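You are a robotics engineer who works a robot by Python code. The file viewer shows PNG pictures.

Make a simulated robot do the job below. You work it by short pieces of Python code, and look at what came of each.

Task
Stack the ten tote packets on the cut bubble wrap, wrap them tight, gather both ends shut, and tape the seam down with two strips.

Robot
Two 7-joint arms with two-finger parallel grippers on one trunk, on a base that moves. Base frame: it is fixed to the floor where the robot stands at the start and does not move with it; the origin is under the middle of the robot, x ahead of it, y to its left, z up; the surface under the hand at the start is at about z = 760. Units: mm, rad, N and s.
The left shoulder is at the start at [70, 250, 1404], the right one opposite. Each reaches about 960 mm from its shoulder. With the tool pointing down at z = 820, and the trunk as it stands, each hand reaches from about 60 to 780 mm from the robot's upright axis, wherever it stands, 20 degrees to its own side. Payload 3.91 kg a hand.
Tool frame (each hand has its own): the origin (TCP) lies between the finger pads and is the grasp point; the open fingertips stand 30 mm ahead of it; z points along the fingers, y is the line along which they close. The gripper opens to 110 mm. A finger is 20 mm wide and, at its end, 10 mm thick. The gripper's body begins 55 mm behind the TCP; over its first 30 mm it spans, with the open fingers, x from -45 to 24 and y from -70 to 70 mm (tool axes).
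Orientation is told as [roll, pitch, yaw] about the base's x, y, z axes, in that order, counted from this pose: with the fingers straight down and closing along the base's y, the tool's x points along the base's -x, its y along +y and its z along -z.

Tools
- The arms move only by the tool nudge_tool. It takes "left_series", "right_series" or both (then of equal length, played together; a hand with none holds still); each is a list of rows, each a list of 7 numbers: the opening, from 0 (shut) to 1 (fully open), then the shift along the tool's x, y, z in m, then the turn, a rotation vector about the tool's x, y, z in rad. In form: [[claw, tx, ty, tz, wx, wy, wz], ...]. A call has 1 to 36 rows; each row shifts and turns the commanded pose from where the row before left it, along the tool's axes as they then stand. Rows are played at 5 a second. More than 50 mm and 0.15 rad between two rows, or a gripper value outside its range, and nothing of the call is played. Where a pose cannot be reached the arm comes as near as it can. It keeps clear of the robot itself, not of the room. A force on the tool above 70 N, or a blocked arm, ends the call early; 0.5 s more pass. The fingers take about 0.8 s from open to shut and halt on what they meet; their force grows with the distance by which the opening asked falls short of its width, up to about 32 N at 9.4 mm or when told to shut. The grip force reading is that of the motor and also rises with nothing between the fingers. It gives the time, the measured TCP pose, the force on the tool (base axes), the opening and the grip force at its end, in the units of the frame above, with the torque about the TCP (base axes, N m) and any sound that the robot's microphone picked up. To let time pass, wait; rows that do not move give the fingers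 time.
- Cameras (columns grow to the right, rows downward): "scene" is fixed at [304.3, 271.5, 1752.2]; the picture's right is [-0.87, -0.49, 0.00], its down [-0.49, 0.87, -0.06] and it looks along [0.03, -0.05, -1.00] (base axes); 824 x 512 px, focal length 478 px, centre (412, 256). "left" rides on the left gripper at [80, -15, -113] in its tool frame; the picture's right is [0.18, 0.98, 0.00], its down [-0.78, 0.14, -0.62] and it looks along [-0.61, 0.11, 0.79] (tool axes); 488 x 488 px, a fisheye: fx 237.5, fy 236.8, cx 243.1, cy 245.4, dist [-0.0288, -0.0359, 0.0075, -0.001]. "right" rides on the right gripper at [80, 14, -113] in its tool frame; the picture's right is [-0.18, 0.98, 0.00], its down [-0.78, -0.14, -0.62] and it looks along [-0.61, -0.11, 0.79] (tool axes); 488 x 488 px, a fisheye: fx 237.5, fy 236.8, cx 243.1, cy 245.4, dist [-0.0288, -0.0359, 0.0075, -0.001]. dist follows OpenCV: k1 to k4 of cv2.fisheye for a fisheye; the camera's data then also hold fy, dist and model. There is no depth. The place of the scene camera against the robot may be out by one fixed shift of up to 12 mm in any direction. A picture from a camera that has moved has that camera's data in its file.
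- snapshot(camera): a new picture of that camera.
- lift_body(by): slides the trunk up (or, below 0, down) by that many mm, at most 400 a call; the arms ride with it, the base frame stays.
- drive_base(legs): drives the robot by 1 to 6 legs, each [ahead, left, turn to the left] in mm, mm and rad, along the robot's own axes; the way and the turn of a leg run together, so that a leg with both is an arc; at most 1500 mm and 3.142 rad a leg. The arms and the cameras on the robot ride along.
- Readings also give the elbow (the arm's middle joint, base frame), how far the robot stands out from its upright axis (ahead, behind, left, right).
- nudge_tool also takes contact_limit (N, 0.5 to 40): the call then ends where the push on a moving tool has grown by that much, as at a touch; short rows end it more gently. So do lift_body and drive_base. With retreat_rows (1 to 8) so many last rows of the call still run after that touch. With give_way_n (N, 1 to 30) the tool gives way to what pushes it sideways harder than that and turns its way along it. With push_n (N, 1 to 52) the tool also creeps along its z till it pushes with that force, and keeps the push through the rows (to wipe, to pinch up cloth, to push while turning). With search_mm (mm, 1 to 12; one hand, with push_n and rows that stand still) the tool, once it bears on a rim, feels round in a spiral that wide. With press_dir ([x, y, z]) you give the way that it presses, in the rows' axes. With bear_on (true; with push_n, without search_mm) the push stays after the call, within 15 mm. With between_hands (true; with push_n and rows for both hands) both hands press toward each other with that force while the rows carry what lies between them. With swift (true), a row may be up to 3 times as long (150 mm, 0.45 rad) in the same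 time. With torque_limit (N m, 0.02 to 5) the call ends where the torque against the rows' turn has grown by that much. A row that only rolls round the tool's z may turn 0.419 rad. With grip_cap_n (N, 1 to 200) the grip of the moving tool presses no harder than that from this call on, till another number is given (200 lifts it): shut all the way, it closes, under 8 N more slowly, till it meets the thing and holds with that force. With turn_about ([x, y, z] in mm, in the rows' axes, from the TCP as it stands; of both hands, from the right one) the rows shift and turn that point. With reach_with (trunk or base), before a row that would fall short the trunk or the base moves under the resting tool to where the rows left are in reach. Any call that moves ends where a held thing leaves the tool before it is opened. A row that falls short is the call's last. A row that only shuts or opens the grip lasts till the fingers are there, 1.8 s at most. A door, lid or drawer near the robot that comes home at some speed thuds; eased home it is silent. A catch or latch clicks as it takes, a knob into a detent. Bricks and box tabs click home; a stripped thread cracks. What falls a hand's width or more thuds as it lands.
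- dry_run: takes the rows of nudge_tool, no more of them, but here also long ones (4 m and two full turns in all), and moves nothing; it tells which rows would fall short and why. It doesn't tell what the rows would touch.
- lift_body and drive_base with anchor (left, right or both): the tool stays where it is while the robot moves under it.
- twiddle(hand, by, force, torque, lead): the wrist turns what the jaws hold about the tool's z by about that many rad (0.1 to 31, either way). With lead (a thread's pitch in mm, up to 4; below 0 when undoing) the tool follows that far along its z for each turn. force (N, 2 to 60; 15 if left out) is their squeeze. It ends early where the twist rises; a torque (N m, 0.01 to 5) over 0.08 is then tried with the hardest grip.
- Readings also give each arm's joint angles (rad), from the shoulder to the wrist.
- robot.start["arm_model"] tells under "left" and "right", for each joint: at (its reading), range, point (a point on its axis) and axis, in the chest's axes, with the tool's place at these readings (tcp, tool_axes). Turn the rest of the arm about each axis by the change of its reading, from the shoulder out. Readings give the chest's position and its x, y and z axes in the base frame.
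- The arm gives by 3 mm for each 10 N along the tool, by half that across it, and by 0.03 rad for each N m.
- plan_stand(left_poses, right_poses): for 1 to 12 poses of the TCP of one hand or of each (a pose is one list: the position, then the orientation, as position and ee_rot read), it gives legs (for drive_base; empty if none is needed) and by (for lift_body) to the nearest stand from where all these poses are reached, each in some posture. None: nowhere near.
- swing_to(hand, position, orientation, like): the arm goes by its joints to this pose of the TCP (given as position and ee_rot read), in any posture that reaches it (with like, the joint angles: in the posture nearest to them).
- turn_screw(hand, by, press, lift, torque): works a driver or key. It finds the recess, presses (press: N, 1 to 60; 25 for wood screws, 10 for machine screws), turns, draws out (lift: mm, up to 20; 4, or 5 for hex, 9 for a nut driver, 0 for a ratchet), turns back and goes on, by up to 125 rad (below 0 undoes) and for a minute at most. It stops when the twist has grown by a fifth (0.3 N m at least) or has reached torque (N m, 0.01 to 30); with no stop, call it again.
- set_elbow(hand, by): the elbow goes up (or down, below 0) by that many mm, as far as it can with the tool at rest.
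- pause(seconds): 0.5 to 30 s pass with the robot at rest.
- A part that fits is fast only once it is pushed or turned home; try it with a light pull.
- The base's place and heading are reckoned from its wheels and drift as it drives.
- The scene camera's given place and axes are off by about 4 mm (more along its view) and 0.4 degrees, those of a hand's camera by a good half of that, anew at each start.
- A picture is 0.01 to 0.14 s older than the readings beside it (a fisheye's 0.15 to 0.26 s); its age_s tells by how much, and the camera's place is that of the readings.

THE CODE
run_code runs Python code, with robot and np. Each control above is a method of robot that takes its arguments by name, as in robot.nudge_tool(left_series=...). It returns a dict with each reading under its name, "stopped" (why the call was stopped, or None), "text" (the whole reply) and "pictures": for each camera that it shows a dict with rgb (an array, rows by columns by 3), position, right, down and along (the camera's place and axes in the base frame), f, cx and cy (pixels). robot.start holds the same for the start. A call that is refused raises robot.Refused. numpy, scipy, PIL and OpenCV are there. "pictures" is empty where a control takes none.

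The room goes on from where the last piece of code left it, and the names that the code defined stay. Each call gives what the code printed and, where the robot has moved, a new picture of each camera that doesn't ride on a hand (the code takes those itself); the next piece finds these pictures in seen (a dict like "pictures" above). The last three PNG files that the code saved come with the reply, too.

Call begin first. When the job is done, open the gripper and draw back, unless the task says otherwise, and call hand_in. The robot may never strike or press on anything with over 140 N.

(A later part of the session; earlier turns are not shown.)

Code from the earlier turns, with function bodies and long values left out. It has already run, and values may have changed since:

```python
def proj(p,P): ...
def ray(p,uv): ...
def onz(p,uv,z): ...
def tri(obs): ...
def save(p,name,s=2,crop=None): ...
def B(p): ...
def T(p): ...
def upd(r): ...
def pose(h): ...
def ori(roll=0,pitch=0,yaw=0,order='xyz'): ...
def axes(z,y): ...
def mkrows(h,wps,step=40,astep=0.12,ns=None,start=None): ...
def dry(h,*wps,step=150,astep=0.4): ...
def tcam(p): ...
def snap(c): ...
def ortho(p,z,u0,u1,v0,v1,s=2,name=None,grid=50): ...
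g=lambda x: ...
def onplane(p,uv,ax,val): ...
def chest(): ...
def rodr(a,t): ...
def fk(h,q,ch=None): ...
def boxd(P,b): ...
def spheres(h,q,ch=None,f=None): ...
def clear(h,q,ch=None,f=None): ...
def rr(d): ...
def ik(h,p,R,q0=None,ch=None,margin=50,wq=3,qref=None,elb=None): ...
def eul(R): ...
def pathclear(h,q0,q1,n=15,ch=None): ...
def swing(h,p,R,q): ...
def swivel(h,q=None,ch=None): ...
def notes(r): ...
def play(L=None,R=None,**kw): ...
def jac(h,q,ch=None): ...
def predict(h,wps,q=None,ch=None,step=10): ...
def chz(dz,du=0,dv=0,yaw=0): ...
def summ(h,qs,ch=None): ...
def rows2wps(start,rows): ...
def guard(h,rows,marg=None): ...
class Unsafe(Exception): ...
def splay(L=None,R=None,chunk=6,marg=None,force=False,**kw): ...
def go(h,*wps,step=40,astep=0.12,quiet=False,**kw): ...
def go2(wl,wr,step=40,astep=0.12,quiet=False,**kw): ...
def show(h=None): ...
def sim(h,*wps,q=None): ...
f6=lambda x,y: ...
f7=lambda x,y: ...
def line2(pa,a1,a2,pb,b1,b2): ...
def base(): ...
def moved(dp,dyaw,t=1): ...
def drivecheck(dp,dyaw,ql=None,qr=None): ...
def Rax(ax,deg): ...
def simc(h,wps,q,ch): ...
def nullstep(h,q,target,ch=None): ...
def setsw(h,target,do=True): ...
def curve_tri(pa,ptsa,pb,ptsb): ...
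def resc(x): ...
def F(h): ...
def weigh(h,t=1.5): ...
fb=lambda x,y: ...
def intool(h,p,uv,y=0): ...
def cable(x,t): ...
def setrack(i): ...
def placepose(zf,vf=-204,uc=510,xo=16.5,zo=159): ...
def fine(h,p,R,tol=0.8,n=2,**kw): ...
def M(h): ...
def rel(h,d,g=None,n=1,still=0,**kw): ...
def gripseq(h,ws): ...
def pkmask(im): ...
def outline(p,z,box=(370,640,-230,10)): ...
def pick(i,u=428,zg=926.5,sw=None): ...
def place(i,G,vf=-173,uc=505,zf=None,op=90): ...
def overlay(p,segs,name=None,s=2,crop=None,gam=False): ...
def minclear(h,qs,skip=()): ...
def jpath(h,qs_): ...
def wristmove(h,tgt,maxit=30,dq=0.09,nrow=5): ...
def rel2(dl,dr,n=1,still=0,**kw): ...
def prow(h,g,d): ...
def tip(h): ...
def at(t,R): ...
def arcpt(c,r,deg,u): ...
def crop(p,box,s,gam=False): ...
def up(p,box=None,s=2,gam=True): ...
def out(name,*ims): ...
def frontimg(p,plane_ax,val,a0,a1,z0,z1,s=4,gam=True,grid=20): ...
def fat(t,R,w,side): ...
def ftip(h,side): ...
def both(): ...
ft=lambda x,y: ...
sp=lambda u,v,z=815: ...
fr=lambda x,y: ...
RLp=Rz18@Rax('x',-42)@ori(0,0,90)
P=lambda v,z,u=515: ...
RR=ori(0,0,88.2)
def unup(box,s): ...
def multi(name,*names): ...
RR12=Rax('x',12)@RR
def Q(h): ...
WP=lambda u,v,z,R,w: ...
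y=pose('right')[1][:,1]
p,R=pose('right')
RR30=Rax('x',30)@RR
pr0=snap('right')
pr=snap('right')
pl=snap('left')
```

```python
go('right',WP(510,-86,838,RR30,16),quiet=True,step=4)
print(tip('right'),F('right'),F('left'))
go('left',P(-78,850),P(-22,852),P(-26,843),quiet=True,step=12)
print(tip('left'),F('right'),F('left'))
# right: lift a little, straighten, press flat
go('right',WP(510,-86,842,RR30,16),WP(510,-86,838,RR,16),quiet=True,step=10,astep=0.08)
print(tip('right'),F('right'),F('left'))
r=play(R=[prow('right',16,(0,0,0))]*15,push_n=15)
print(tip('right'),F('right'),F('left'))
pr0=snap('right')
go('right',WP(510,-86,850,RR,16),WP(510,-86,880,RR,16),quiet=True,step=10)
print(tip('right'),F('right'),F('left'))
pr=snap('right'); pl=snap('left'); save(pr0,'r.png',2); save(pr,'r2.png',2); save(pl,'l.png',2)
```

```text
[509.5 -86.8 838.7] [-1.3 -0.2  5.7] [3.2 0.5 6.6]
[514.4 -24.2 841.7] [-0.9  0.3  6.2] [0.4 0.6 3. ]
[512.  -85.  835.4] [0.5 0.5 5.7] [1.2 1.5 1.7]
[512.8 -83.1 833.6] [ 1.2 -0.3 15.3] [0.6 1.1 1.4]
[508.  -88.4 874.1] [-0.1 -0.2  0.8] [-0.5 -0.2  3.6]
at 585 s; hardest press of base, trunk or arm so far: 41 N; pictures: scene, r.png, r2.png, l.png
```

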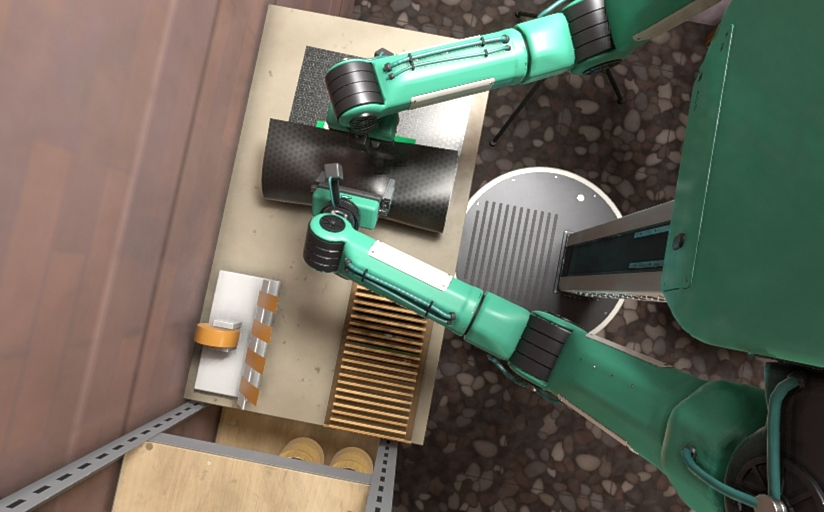

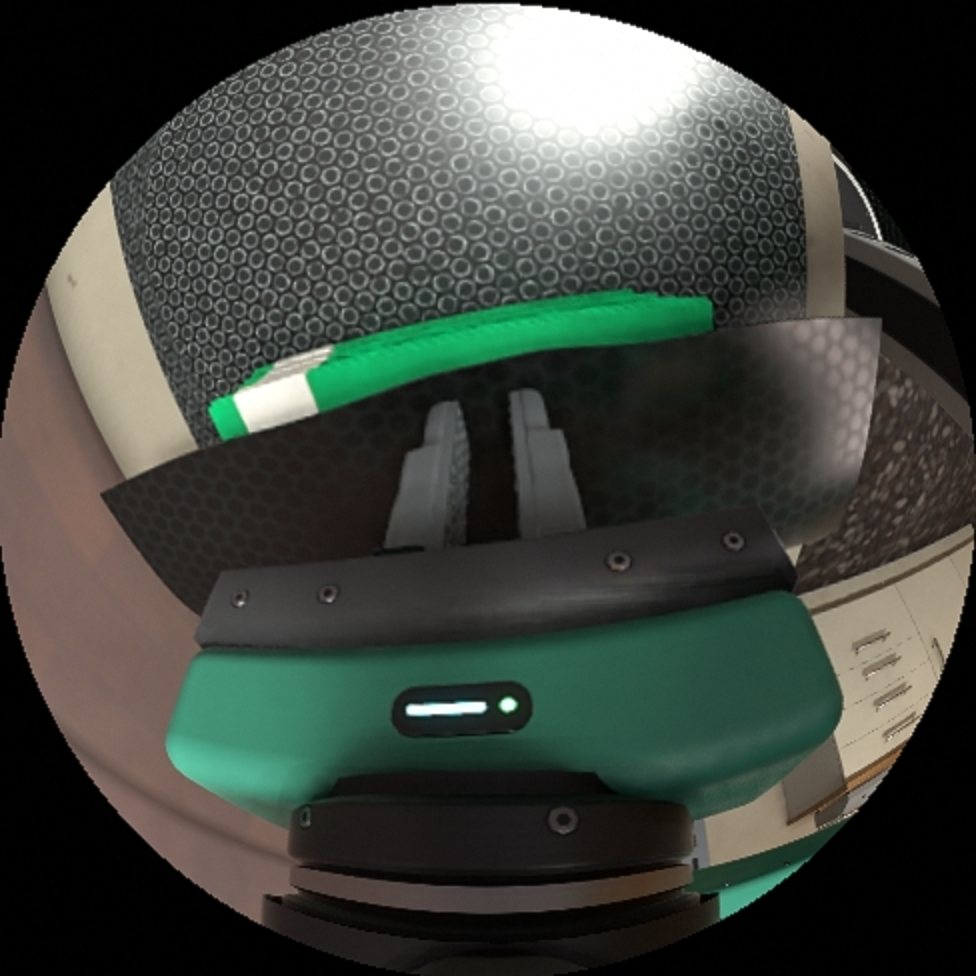

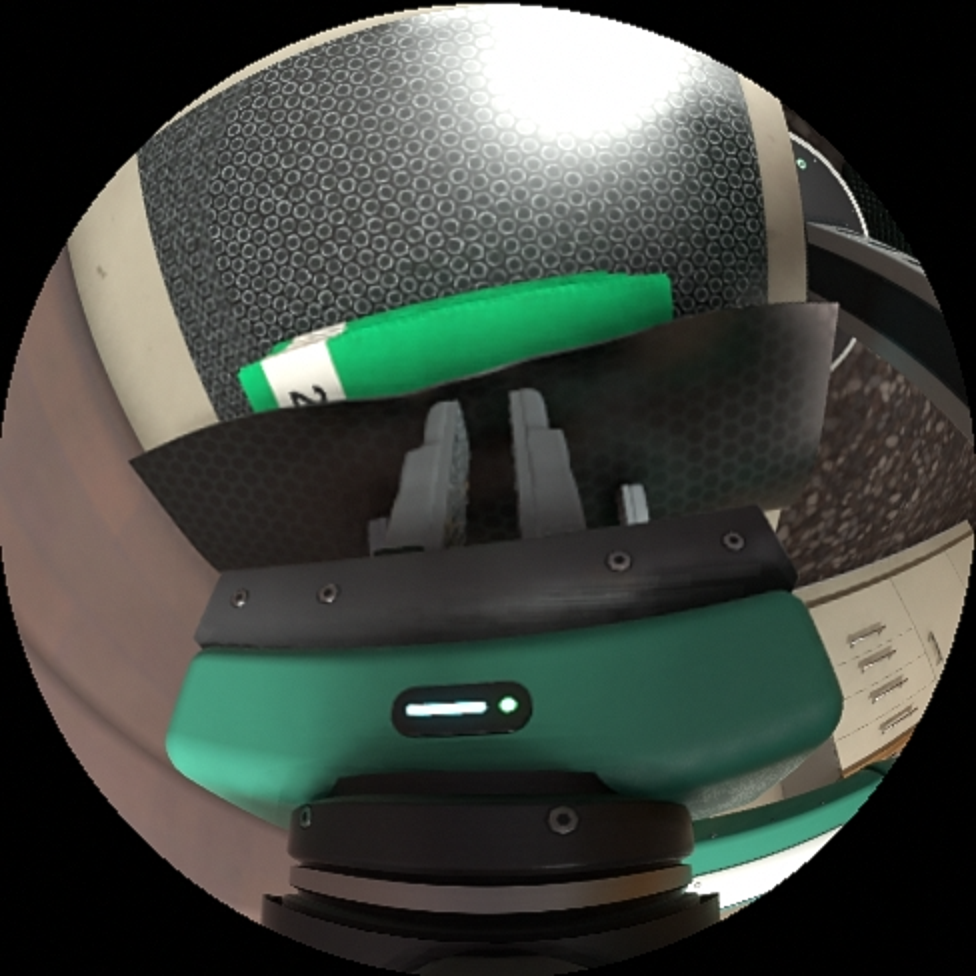

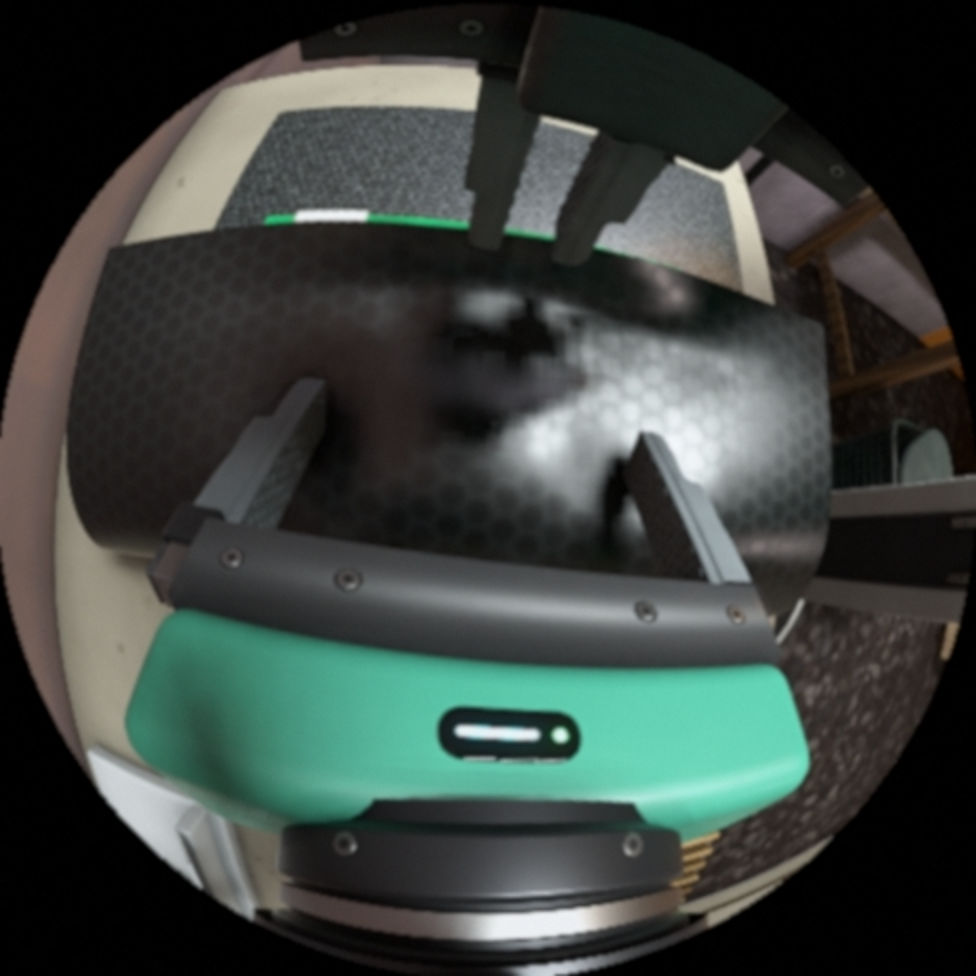

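```python
pa=pr
go('right',WP(512,-150,885,RR,60),WP(515,-190,850,RR,100),quiet=True)
pb=snap('right'); ps=snap('scene')
save(pb,'r2.png',2)
ortho(pa,831,400,640,-160,-60,3,'a.png',20); ortho(pb,831,400,640,-160,-60,3,'b.png',20); ortho(pa,764,400,640,-160,-60,3,'c.png',20); ortho(pb,764,400,640,-160,-60,3,'d.png',20)
multi('abc.png','a.png','b.png','c.png','d.png')
ortho(ps,800,280,800,-400,300,1.5,'o.png')
print(F('left'))
```

```text
[ 0.1 -1.5  3.3]
at 589 s; hardest press of base, trunk or arm so far: 41 N; pictures: scene, r2.png, abc.png, o.png
```

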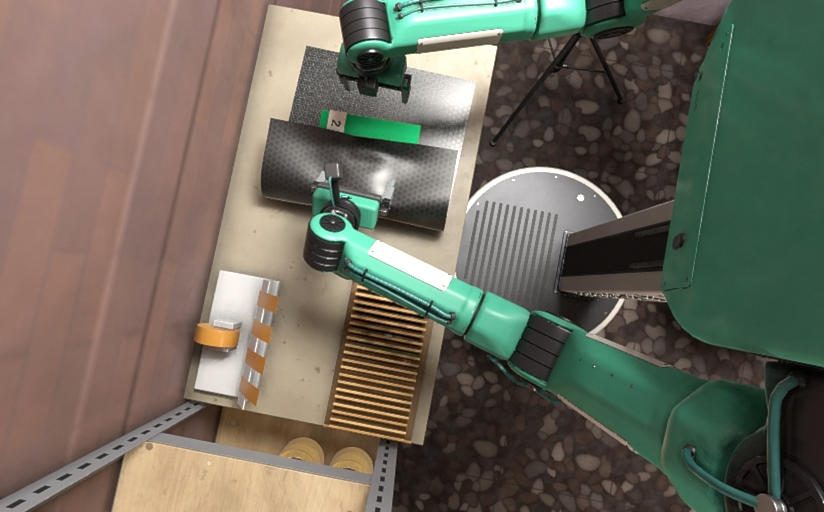

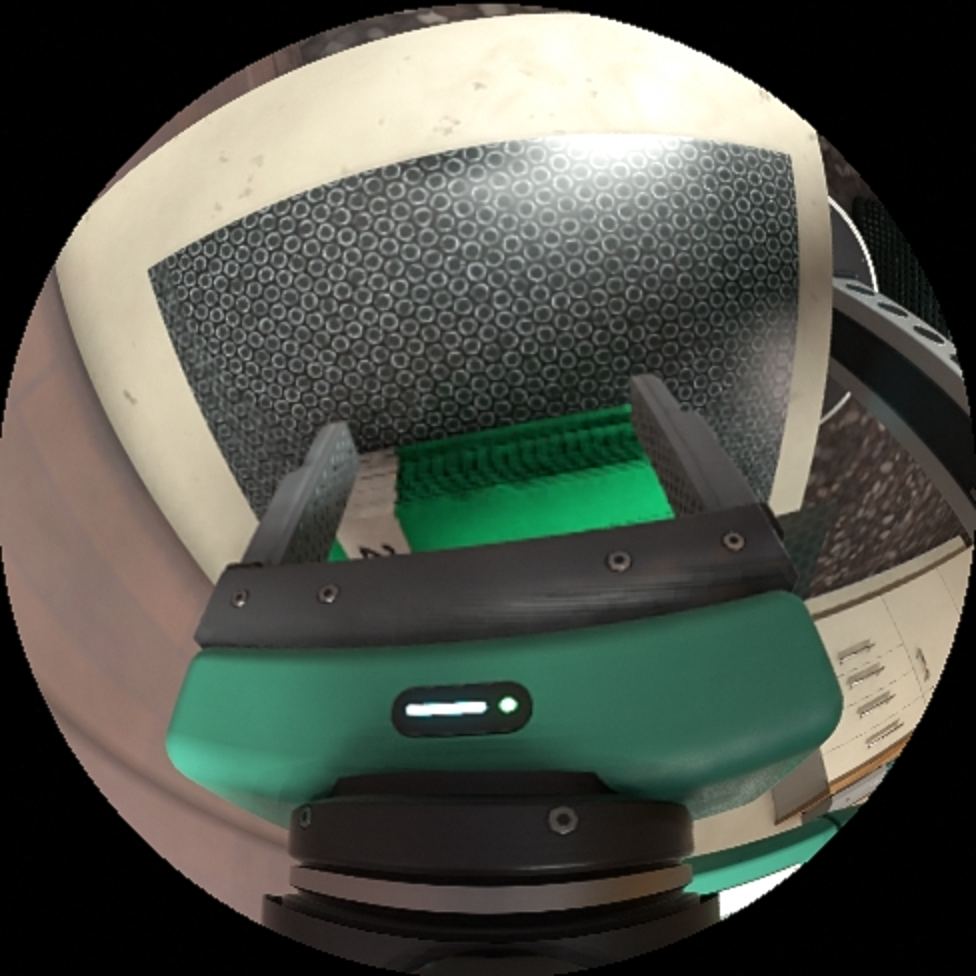

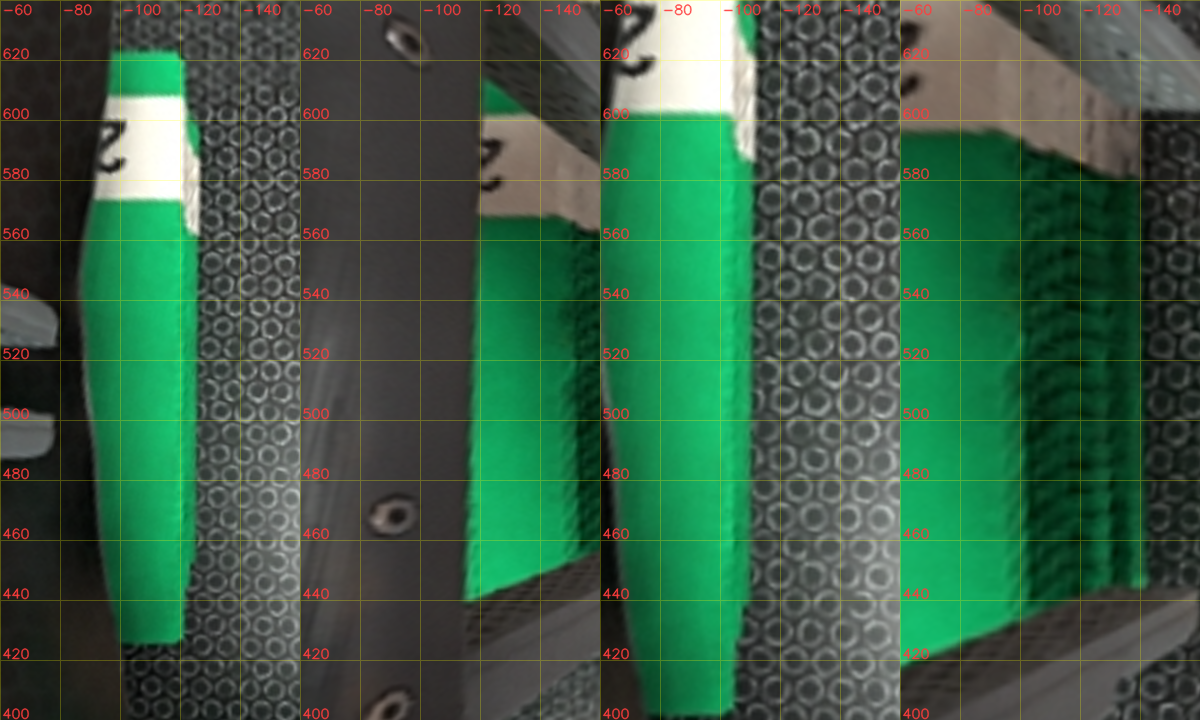

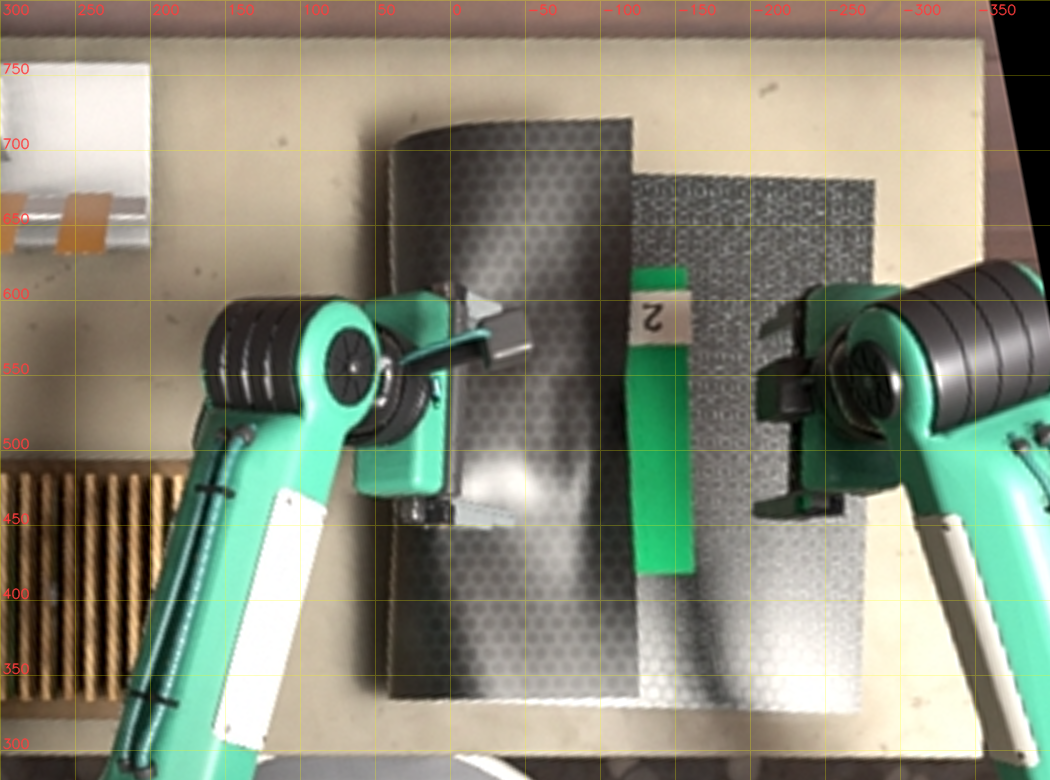

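```python
go('right',WP(520,-175,768,RR,100),quiet=True)
print(tip('right'),F('right'))
go('right',WP(520,-143,767,RR,100),quiet=True,step=5)
print(tip('right'),F('right'),F('left'))
RL=lambda t: Rax('x',-(t-42))@RLp
print(np.round(RL(75)[:,2]*100))
sim('left',WP(515,-28,843,RL(58),110),WP(515,-35,844.5,RL(75),110),WP(515,-60,844.5,RL(75),110))
pr=snap('right'); pl=snap('left'); ps=snap('scene'); save(pr,'r2.png',2); save(pl,'l.png',2)
ortho(ps,800,280,800,-400,300,1.5,'o.png')
```

```text
[ 521.4 -172.1  769.5] [ 0.1 -0.6  0.1]
[ 517.3 -145.6  766.2] [ 0.2 -2.3  0.7] [-0.2  0.5  2.4]
[ -2. -97. -26.]
left {'table': 79, 'rack': 28, 'divid': 28, 'tape': 41} lim [1.33, 0.26, 2.32, 0.85, 1.62, 0.59, 1.31] q [0.26, -0.14, -0.02, 0.89, 1.23, -1.38, 1.17] elb [ 190.7  192.9 1067.5] -11.2
at 594 s; hardest press of base, trunk or arm so far: 41 N; pictures: scene, r2.png, l.png, o.png
```

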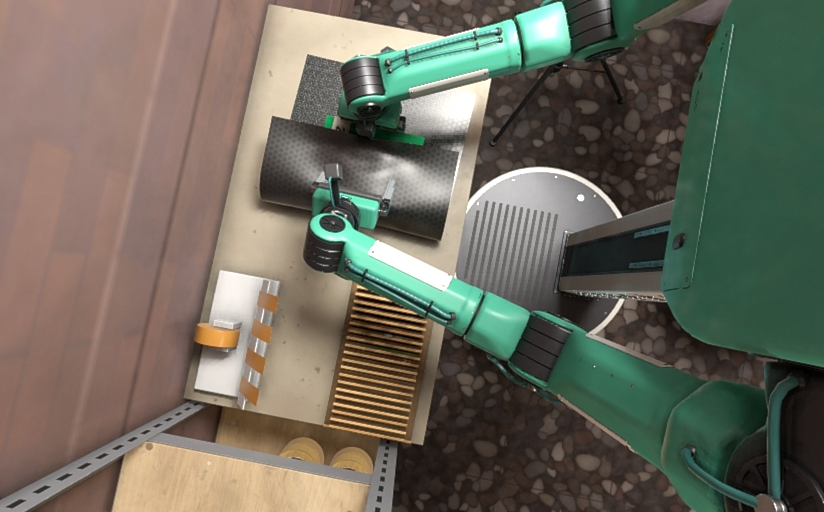

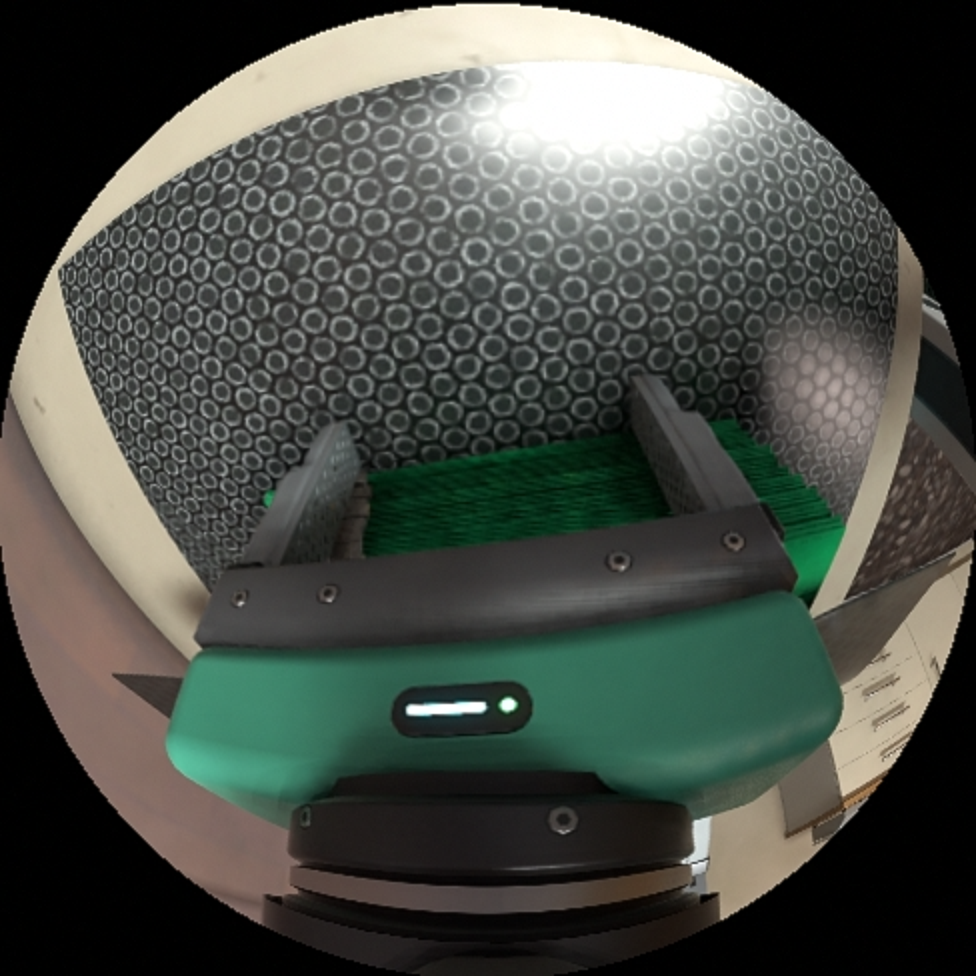

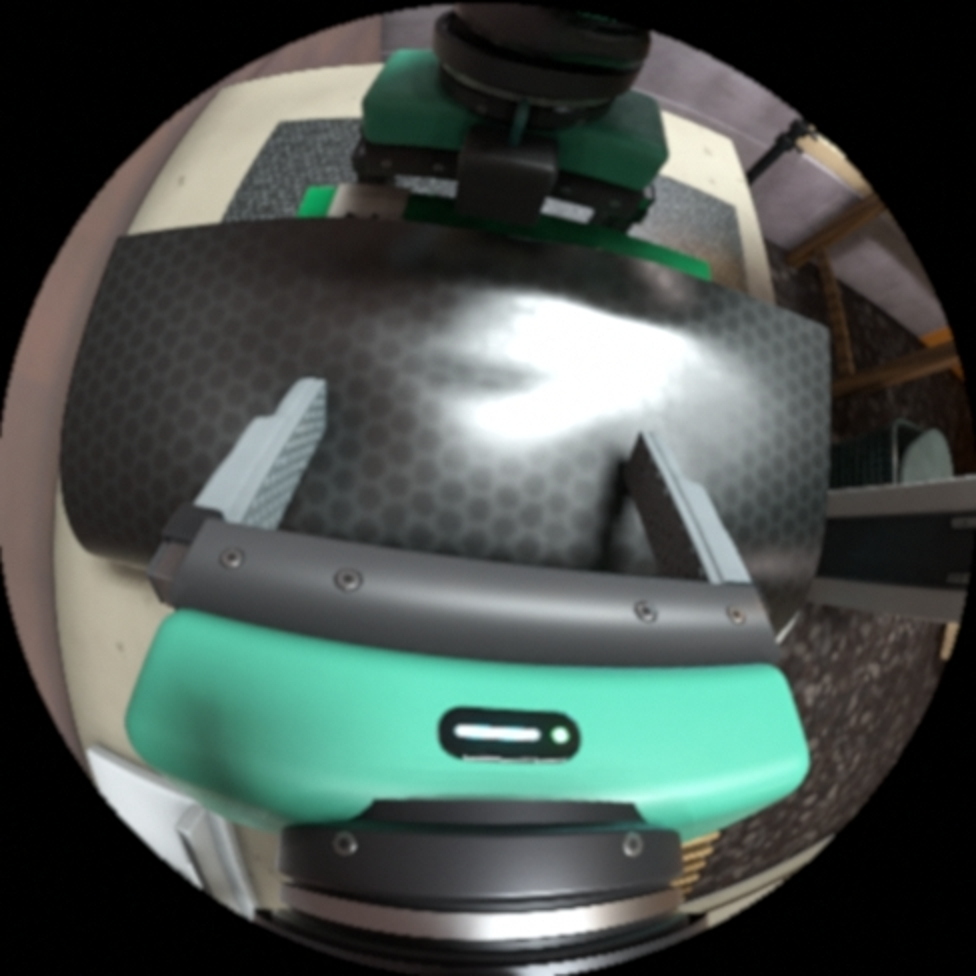

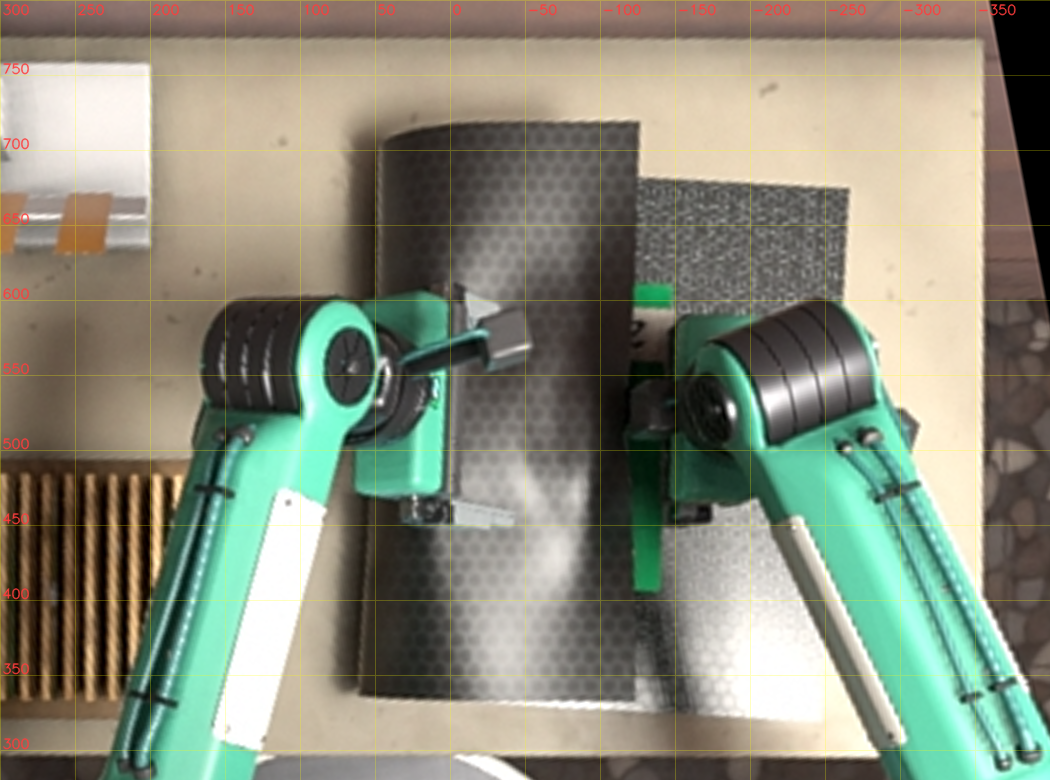

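```python
go('right',WP(517,-160,775,RR,100),WP(515,-195,870,RR,100),quiet=True)
go('left',P(-28,840.5),P(-78,840.5),quiet=True,step=8)
print(tip('left'),F('left'))
go('right',WP(512,-170,880,RR12,100),quiet=True)
pr=snap('right'); pl=snap('left'); ps=snap('scene'); save(pr,'r2.png',2); save(pl,'l.png',2)
ortho(ps,836,280,800,-400,300,1.5,'o.png')
```

```text
[515.4 -78.1 841.8] [ 0.4 -0.3  6.1]
at 599 s; hardest press of base, trunk or arm so far: 41 N; pictures: scene, r2.png, l.png, o.png
```

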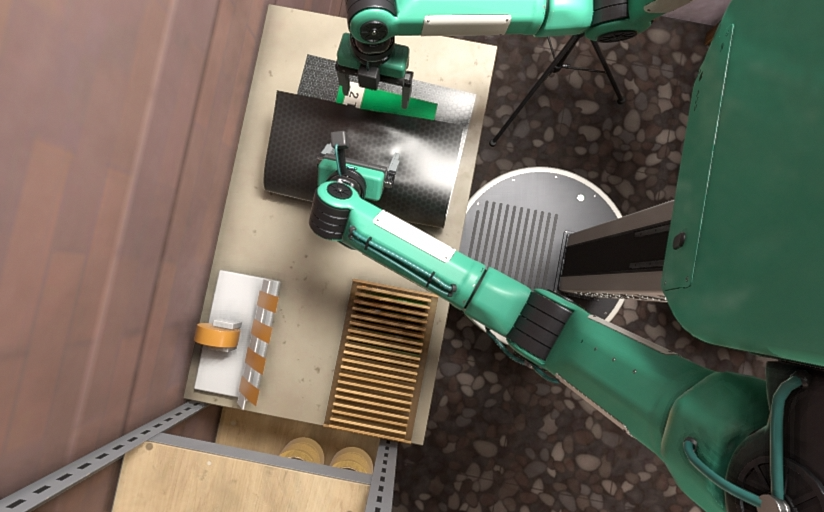

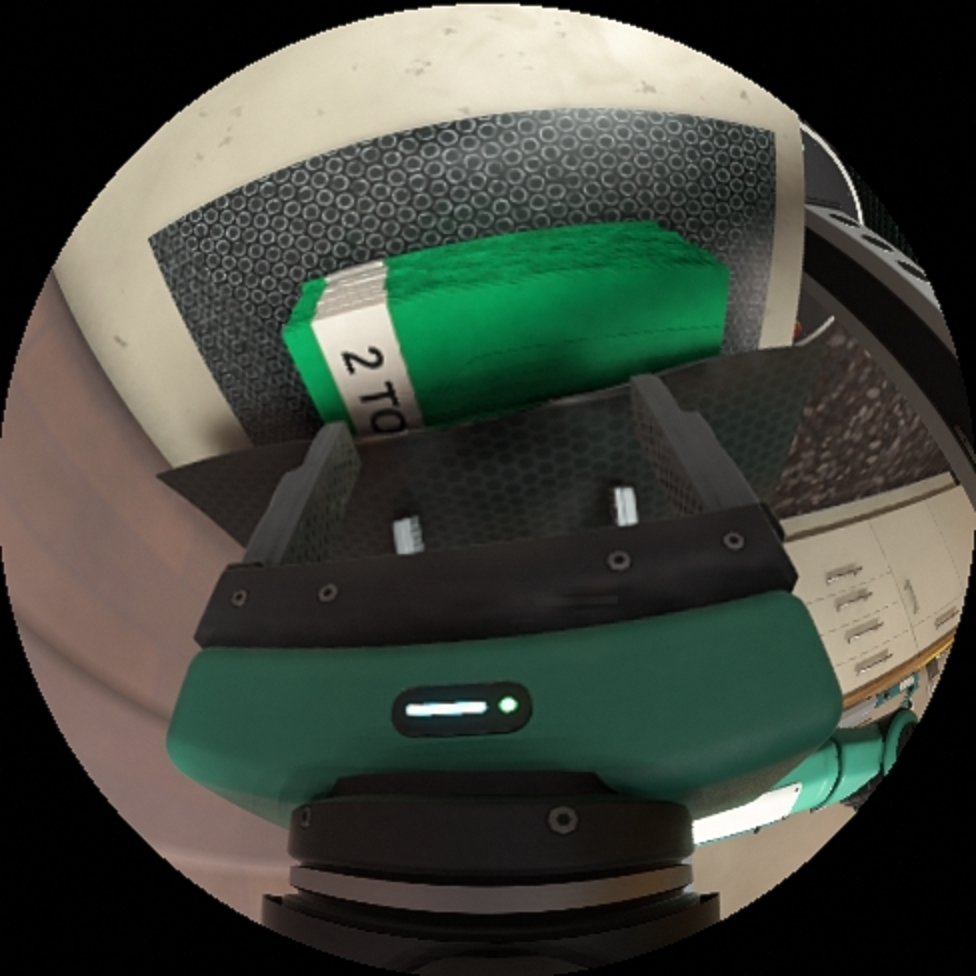

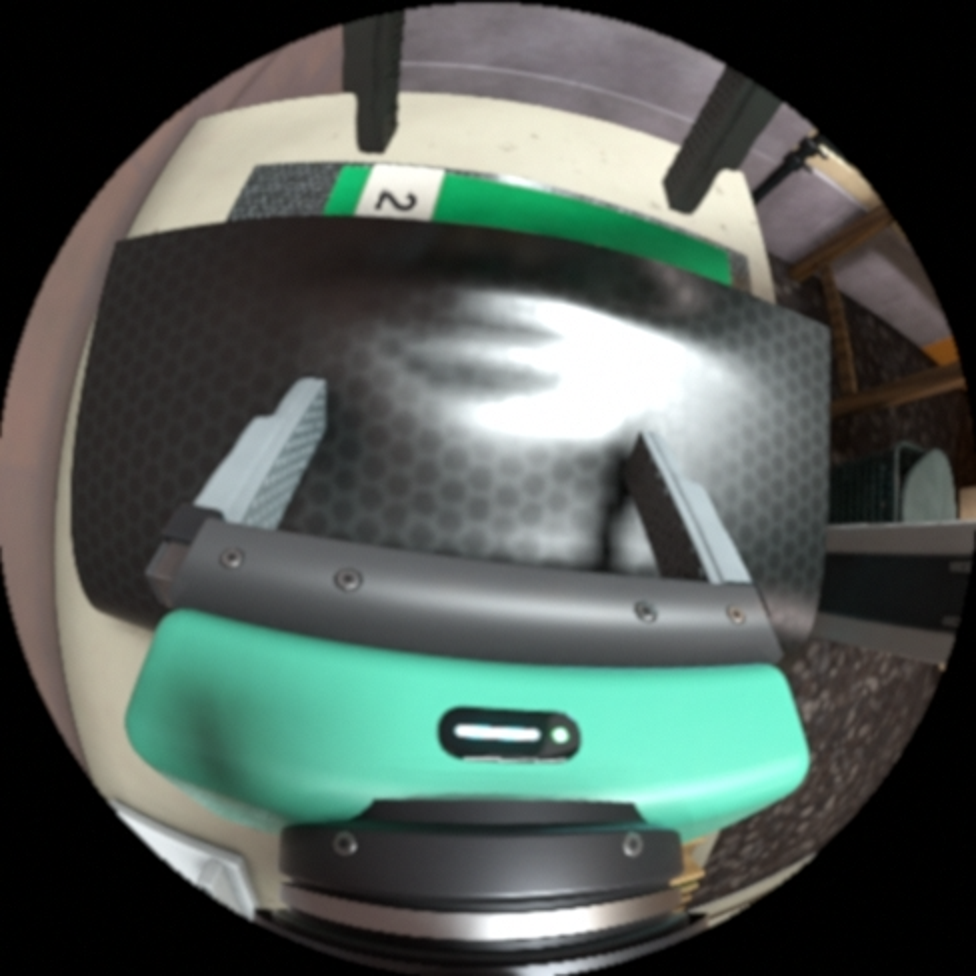

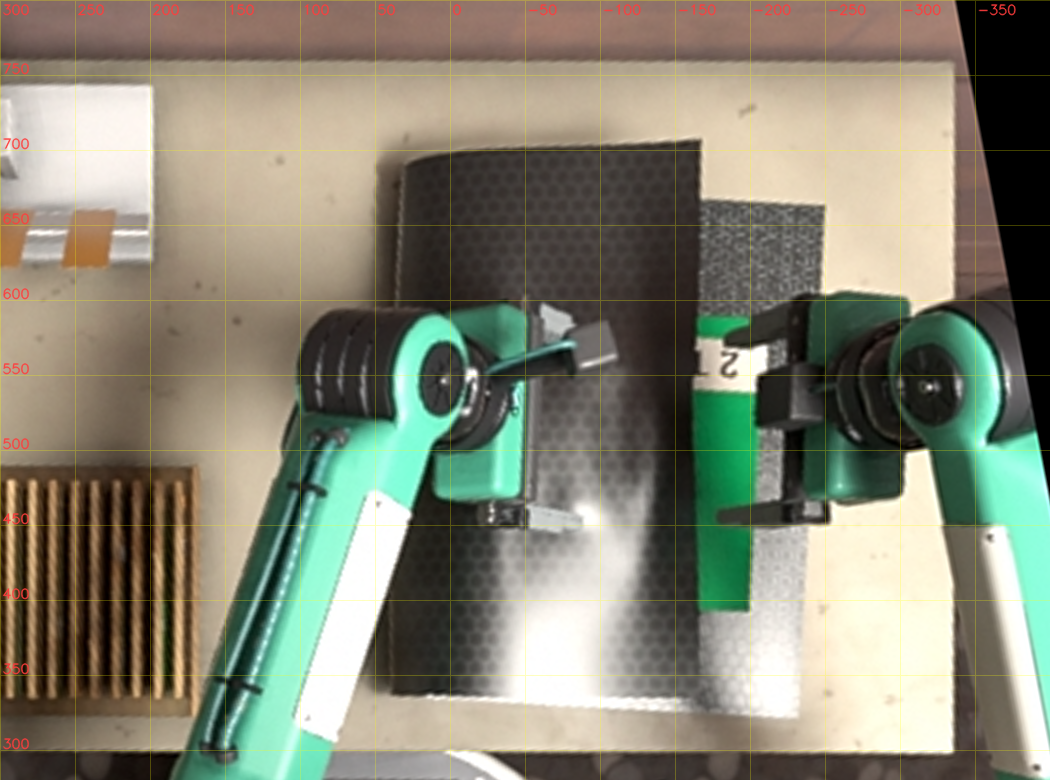

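```python
go('left',P(-74,852),P(-60,862),quiet=True,step=12)
go('right',WP(505,-215,885,RR,100),quiet=True)
pr=snap('right'); pl=snap('left'); ps=snap('scene'); save(pr,'r2.png',2)
ortho(pr,831,310,720,-300,-140,2,'a.png',20); ortho(pr,763,310,720,-300,-140,2,'b.png',20); ortho(ps,763,310,720,-300,-140,2,'c.png',20)
multi('abc.png','a.png','b.png','c.png')
ortho(ps,836,280,800,-400,300,1.5,'o.png')
```

```text
at 603 s; hardest press of base, trunk or arm so far: 41 N; pictures: scene, r2.png, abc.png, o.png
```

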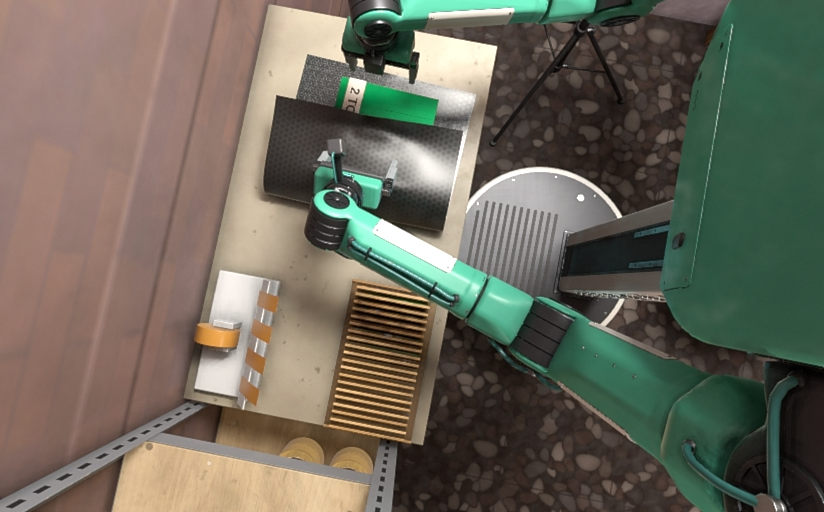

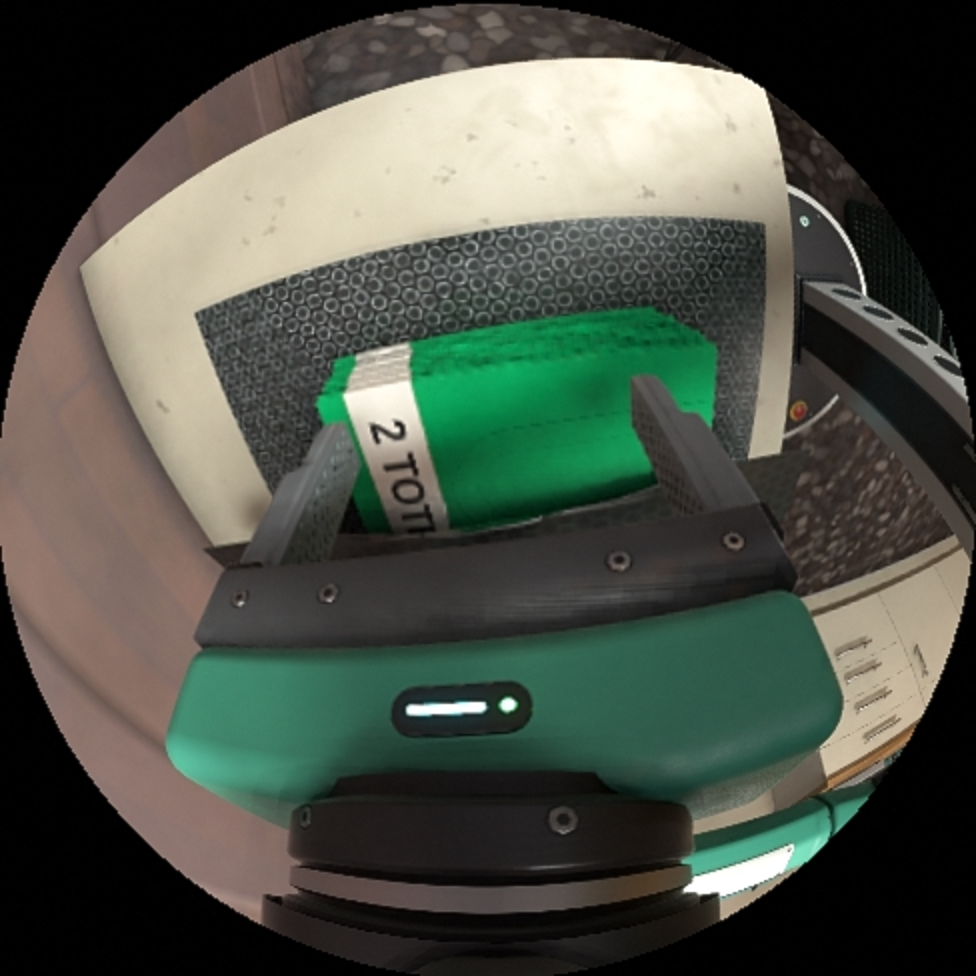

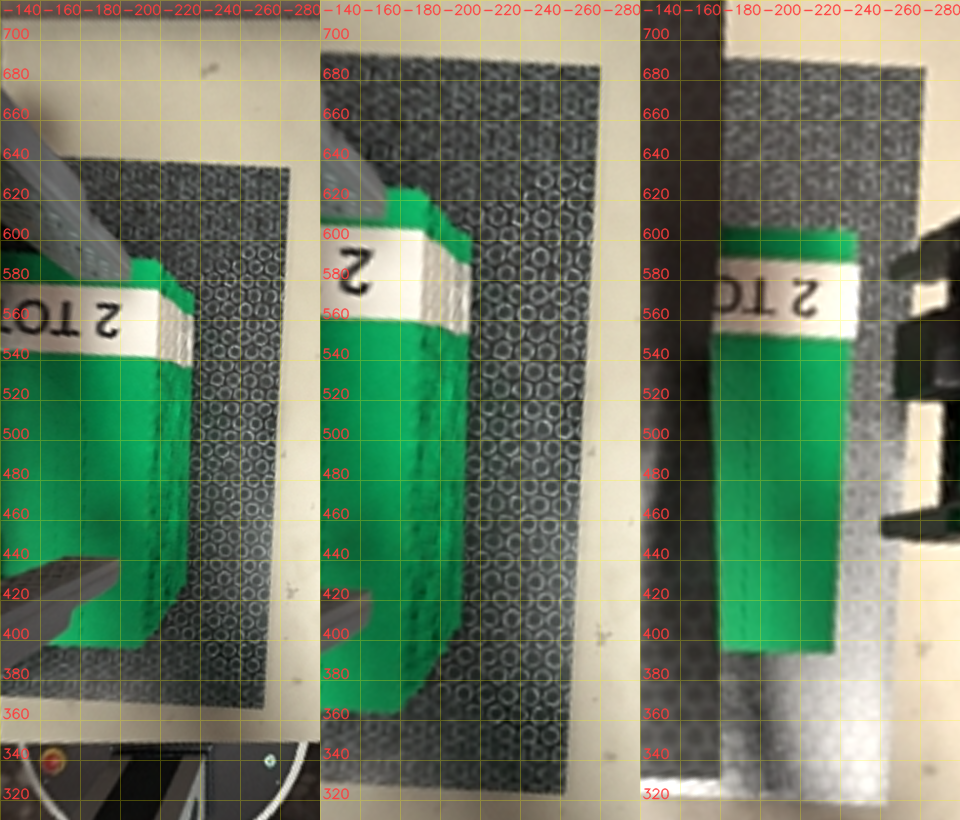

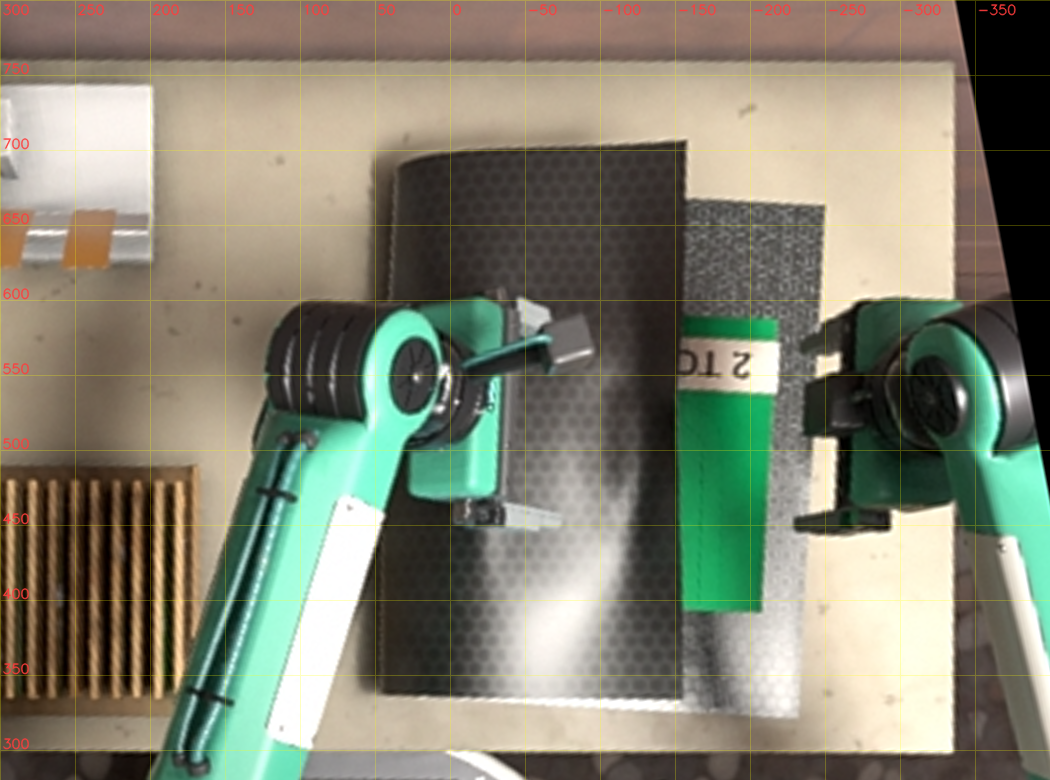

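```python
RL0=axes([0,0,-1],[-1,0.045,0])
print(np.round(RL0,2), np.round(RL(0)*100))
sim('left',WP(512,0,880,RL(20),110),WP(512,22,860,RL0,110),WP(512,14,766,RL0,110))
go('left',WP(512,0,880,RL(20),110),WP(512,24,860,RL0,110),quiet=True)
go('left',WP(512,24,830,RL0,110),WP(512,20,800,RL0,110),WP(512,16,775,RL0,110),quiet=True,step=8)
print(tip('left'),F('left'))
pl=snap('left'); ps=snap('scene'); save(pl,'l.png',2)
ortho(ps,770,280,800,-400,300,1.5,'o.png')
```

```text
[[-0. -1.  0.]
 [-1.  0.  0.]
 [-0.  0. -1.]] [[  -2. -100.   -2.]
 [-100.    2.    0.]
 [   0.    2. -100.]]
left {} lim [1.34, 0.28, 2.0, 1.04, 2.21, 0.34, 0.92] q [0.3, -0.09, -0.56, 1.1, 0.09, -1.4, 2.07] elb [ 203.   200.6 1069.8] 6.7
[508.2  17.3 775.4] [ 0.6  0.3 -0.6]
at 608 s; hardest press of base, trunk or arm so far: 41 N; pictures: scene, l.png, o.png
```

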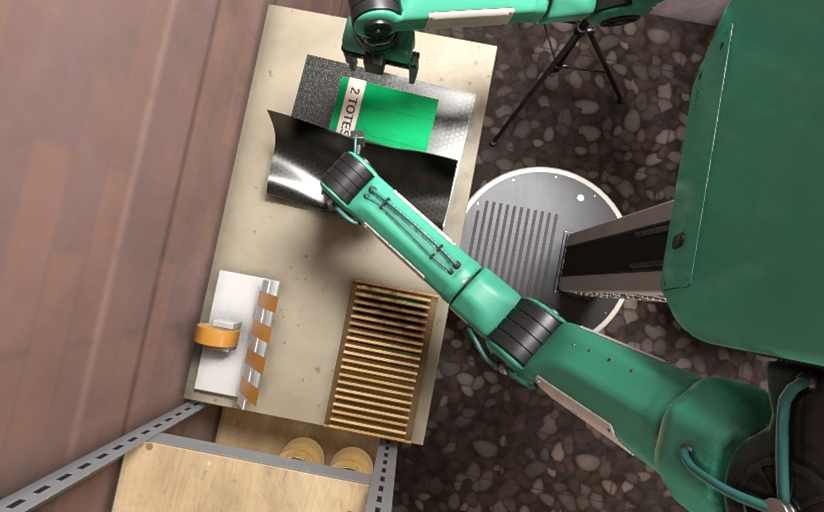

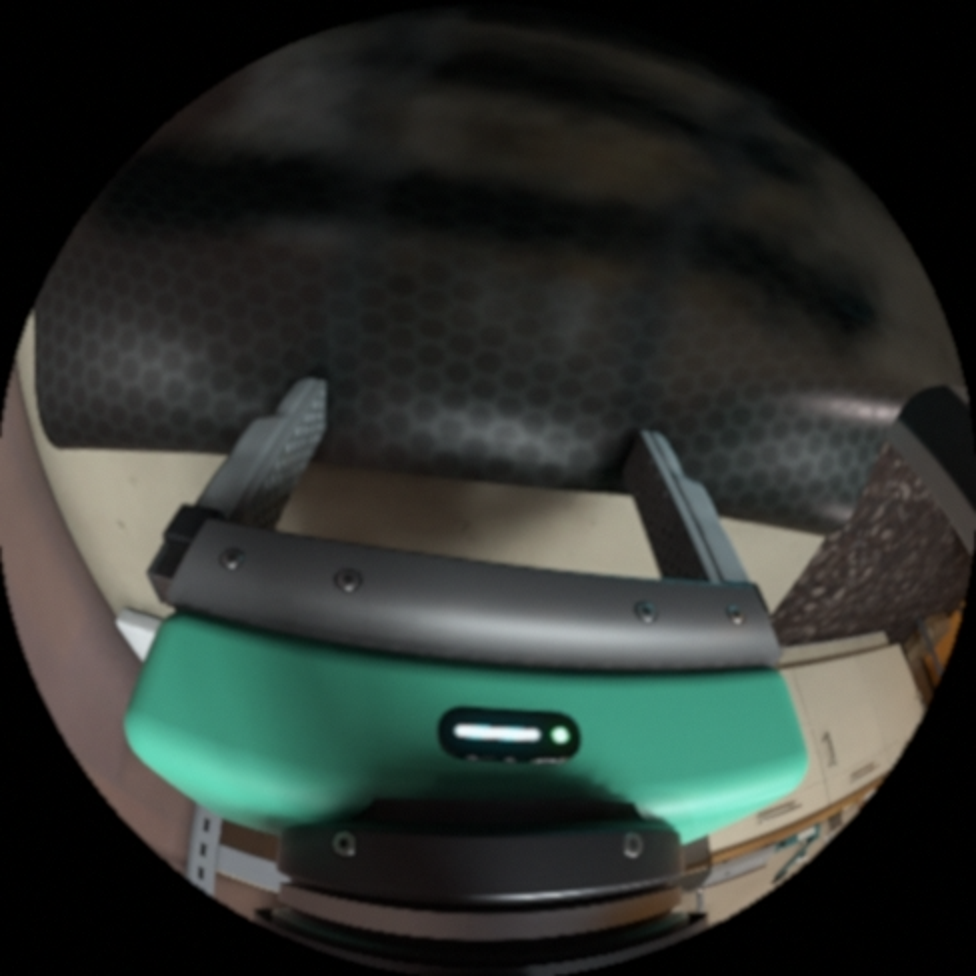

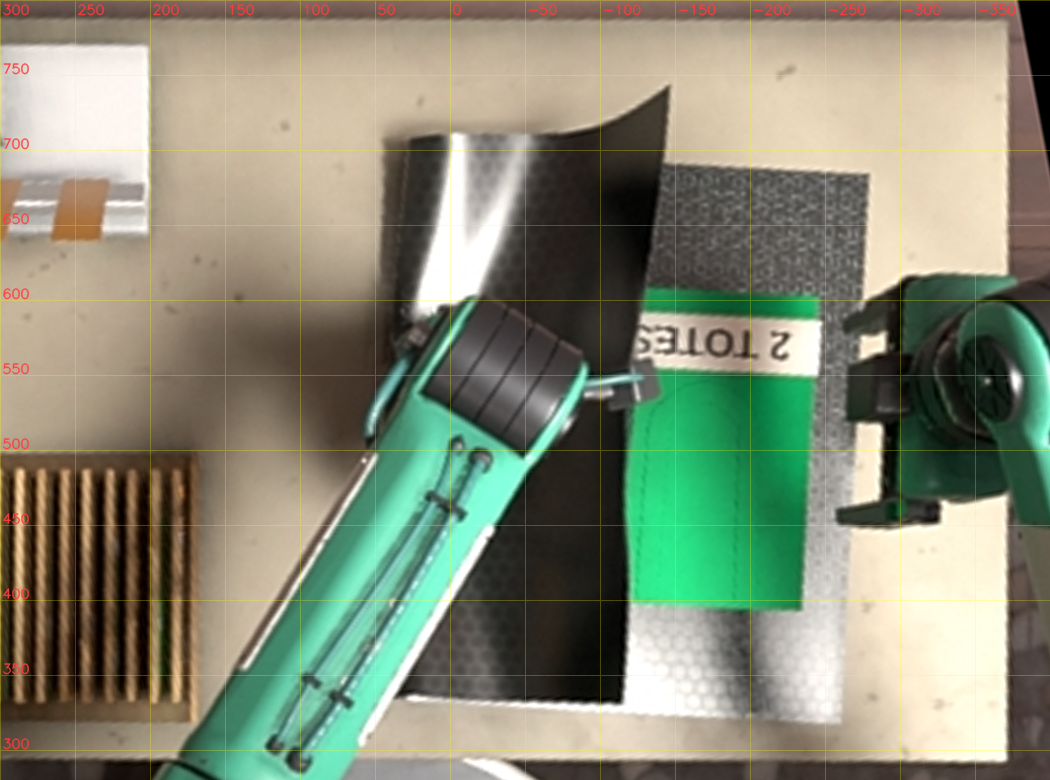

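```python
for uv in [(480,478),(400,460),(620,492),(200,453),(60,447),(800,527)]:
    print(np.round(onz(pl,(uv[0]/2,uv[1]/2),772)), np.round(onz(pl,(uv[0]/2,uv[1]/2),790)))
r=play(L=[prow('left',110,(0,0,-3))]*2+[prow('left',110,(0,0,0))]*10,push_n=14)
print(tip('left'),F('left'))
pl0=snap('left'); pr0=snap('right')
go('left',WP(510,17,790,RL0,110),WP(510,17,850,RL0,110),WP(510,10,890,RL0,110),quiet=True,step=15)
pl=snap('left'); ps=snap('scene'); save(pl0,'l0.png',2); save(pl,'l.png',2)
ortho(ps,770,280,800,-400,300,1.5,'o.png')
```

```text
[508.  41. 772.] [509.  28. 790.]
[539.  37. 772.] [536.  24. 790.]
[451.  40. 772.] [460.  27. 790.]
[628.  43. 772.] [614.  29. 790.]
[739.  48. 772.] [712.  34. 790.]
[344.  49. 772.] [365.  34. 790.]
[510.5  15.5 766.3] [-1.3 -0.2 14.6]
at 614 s; hardest press of base, trunk or arm so far: 41 N; pictures: scene, l0.png, l.png, o.png
```

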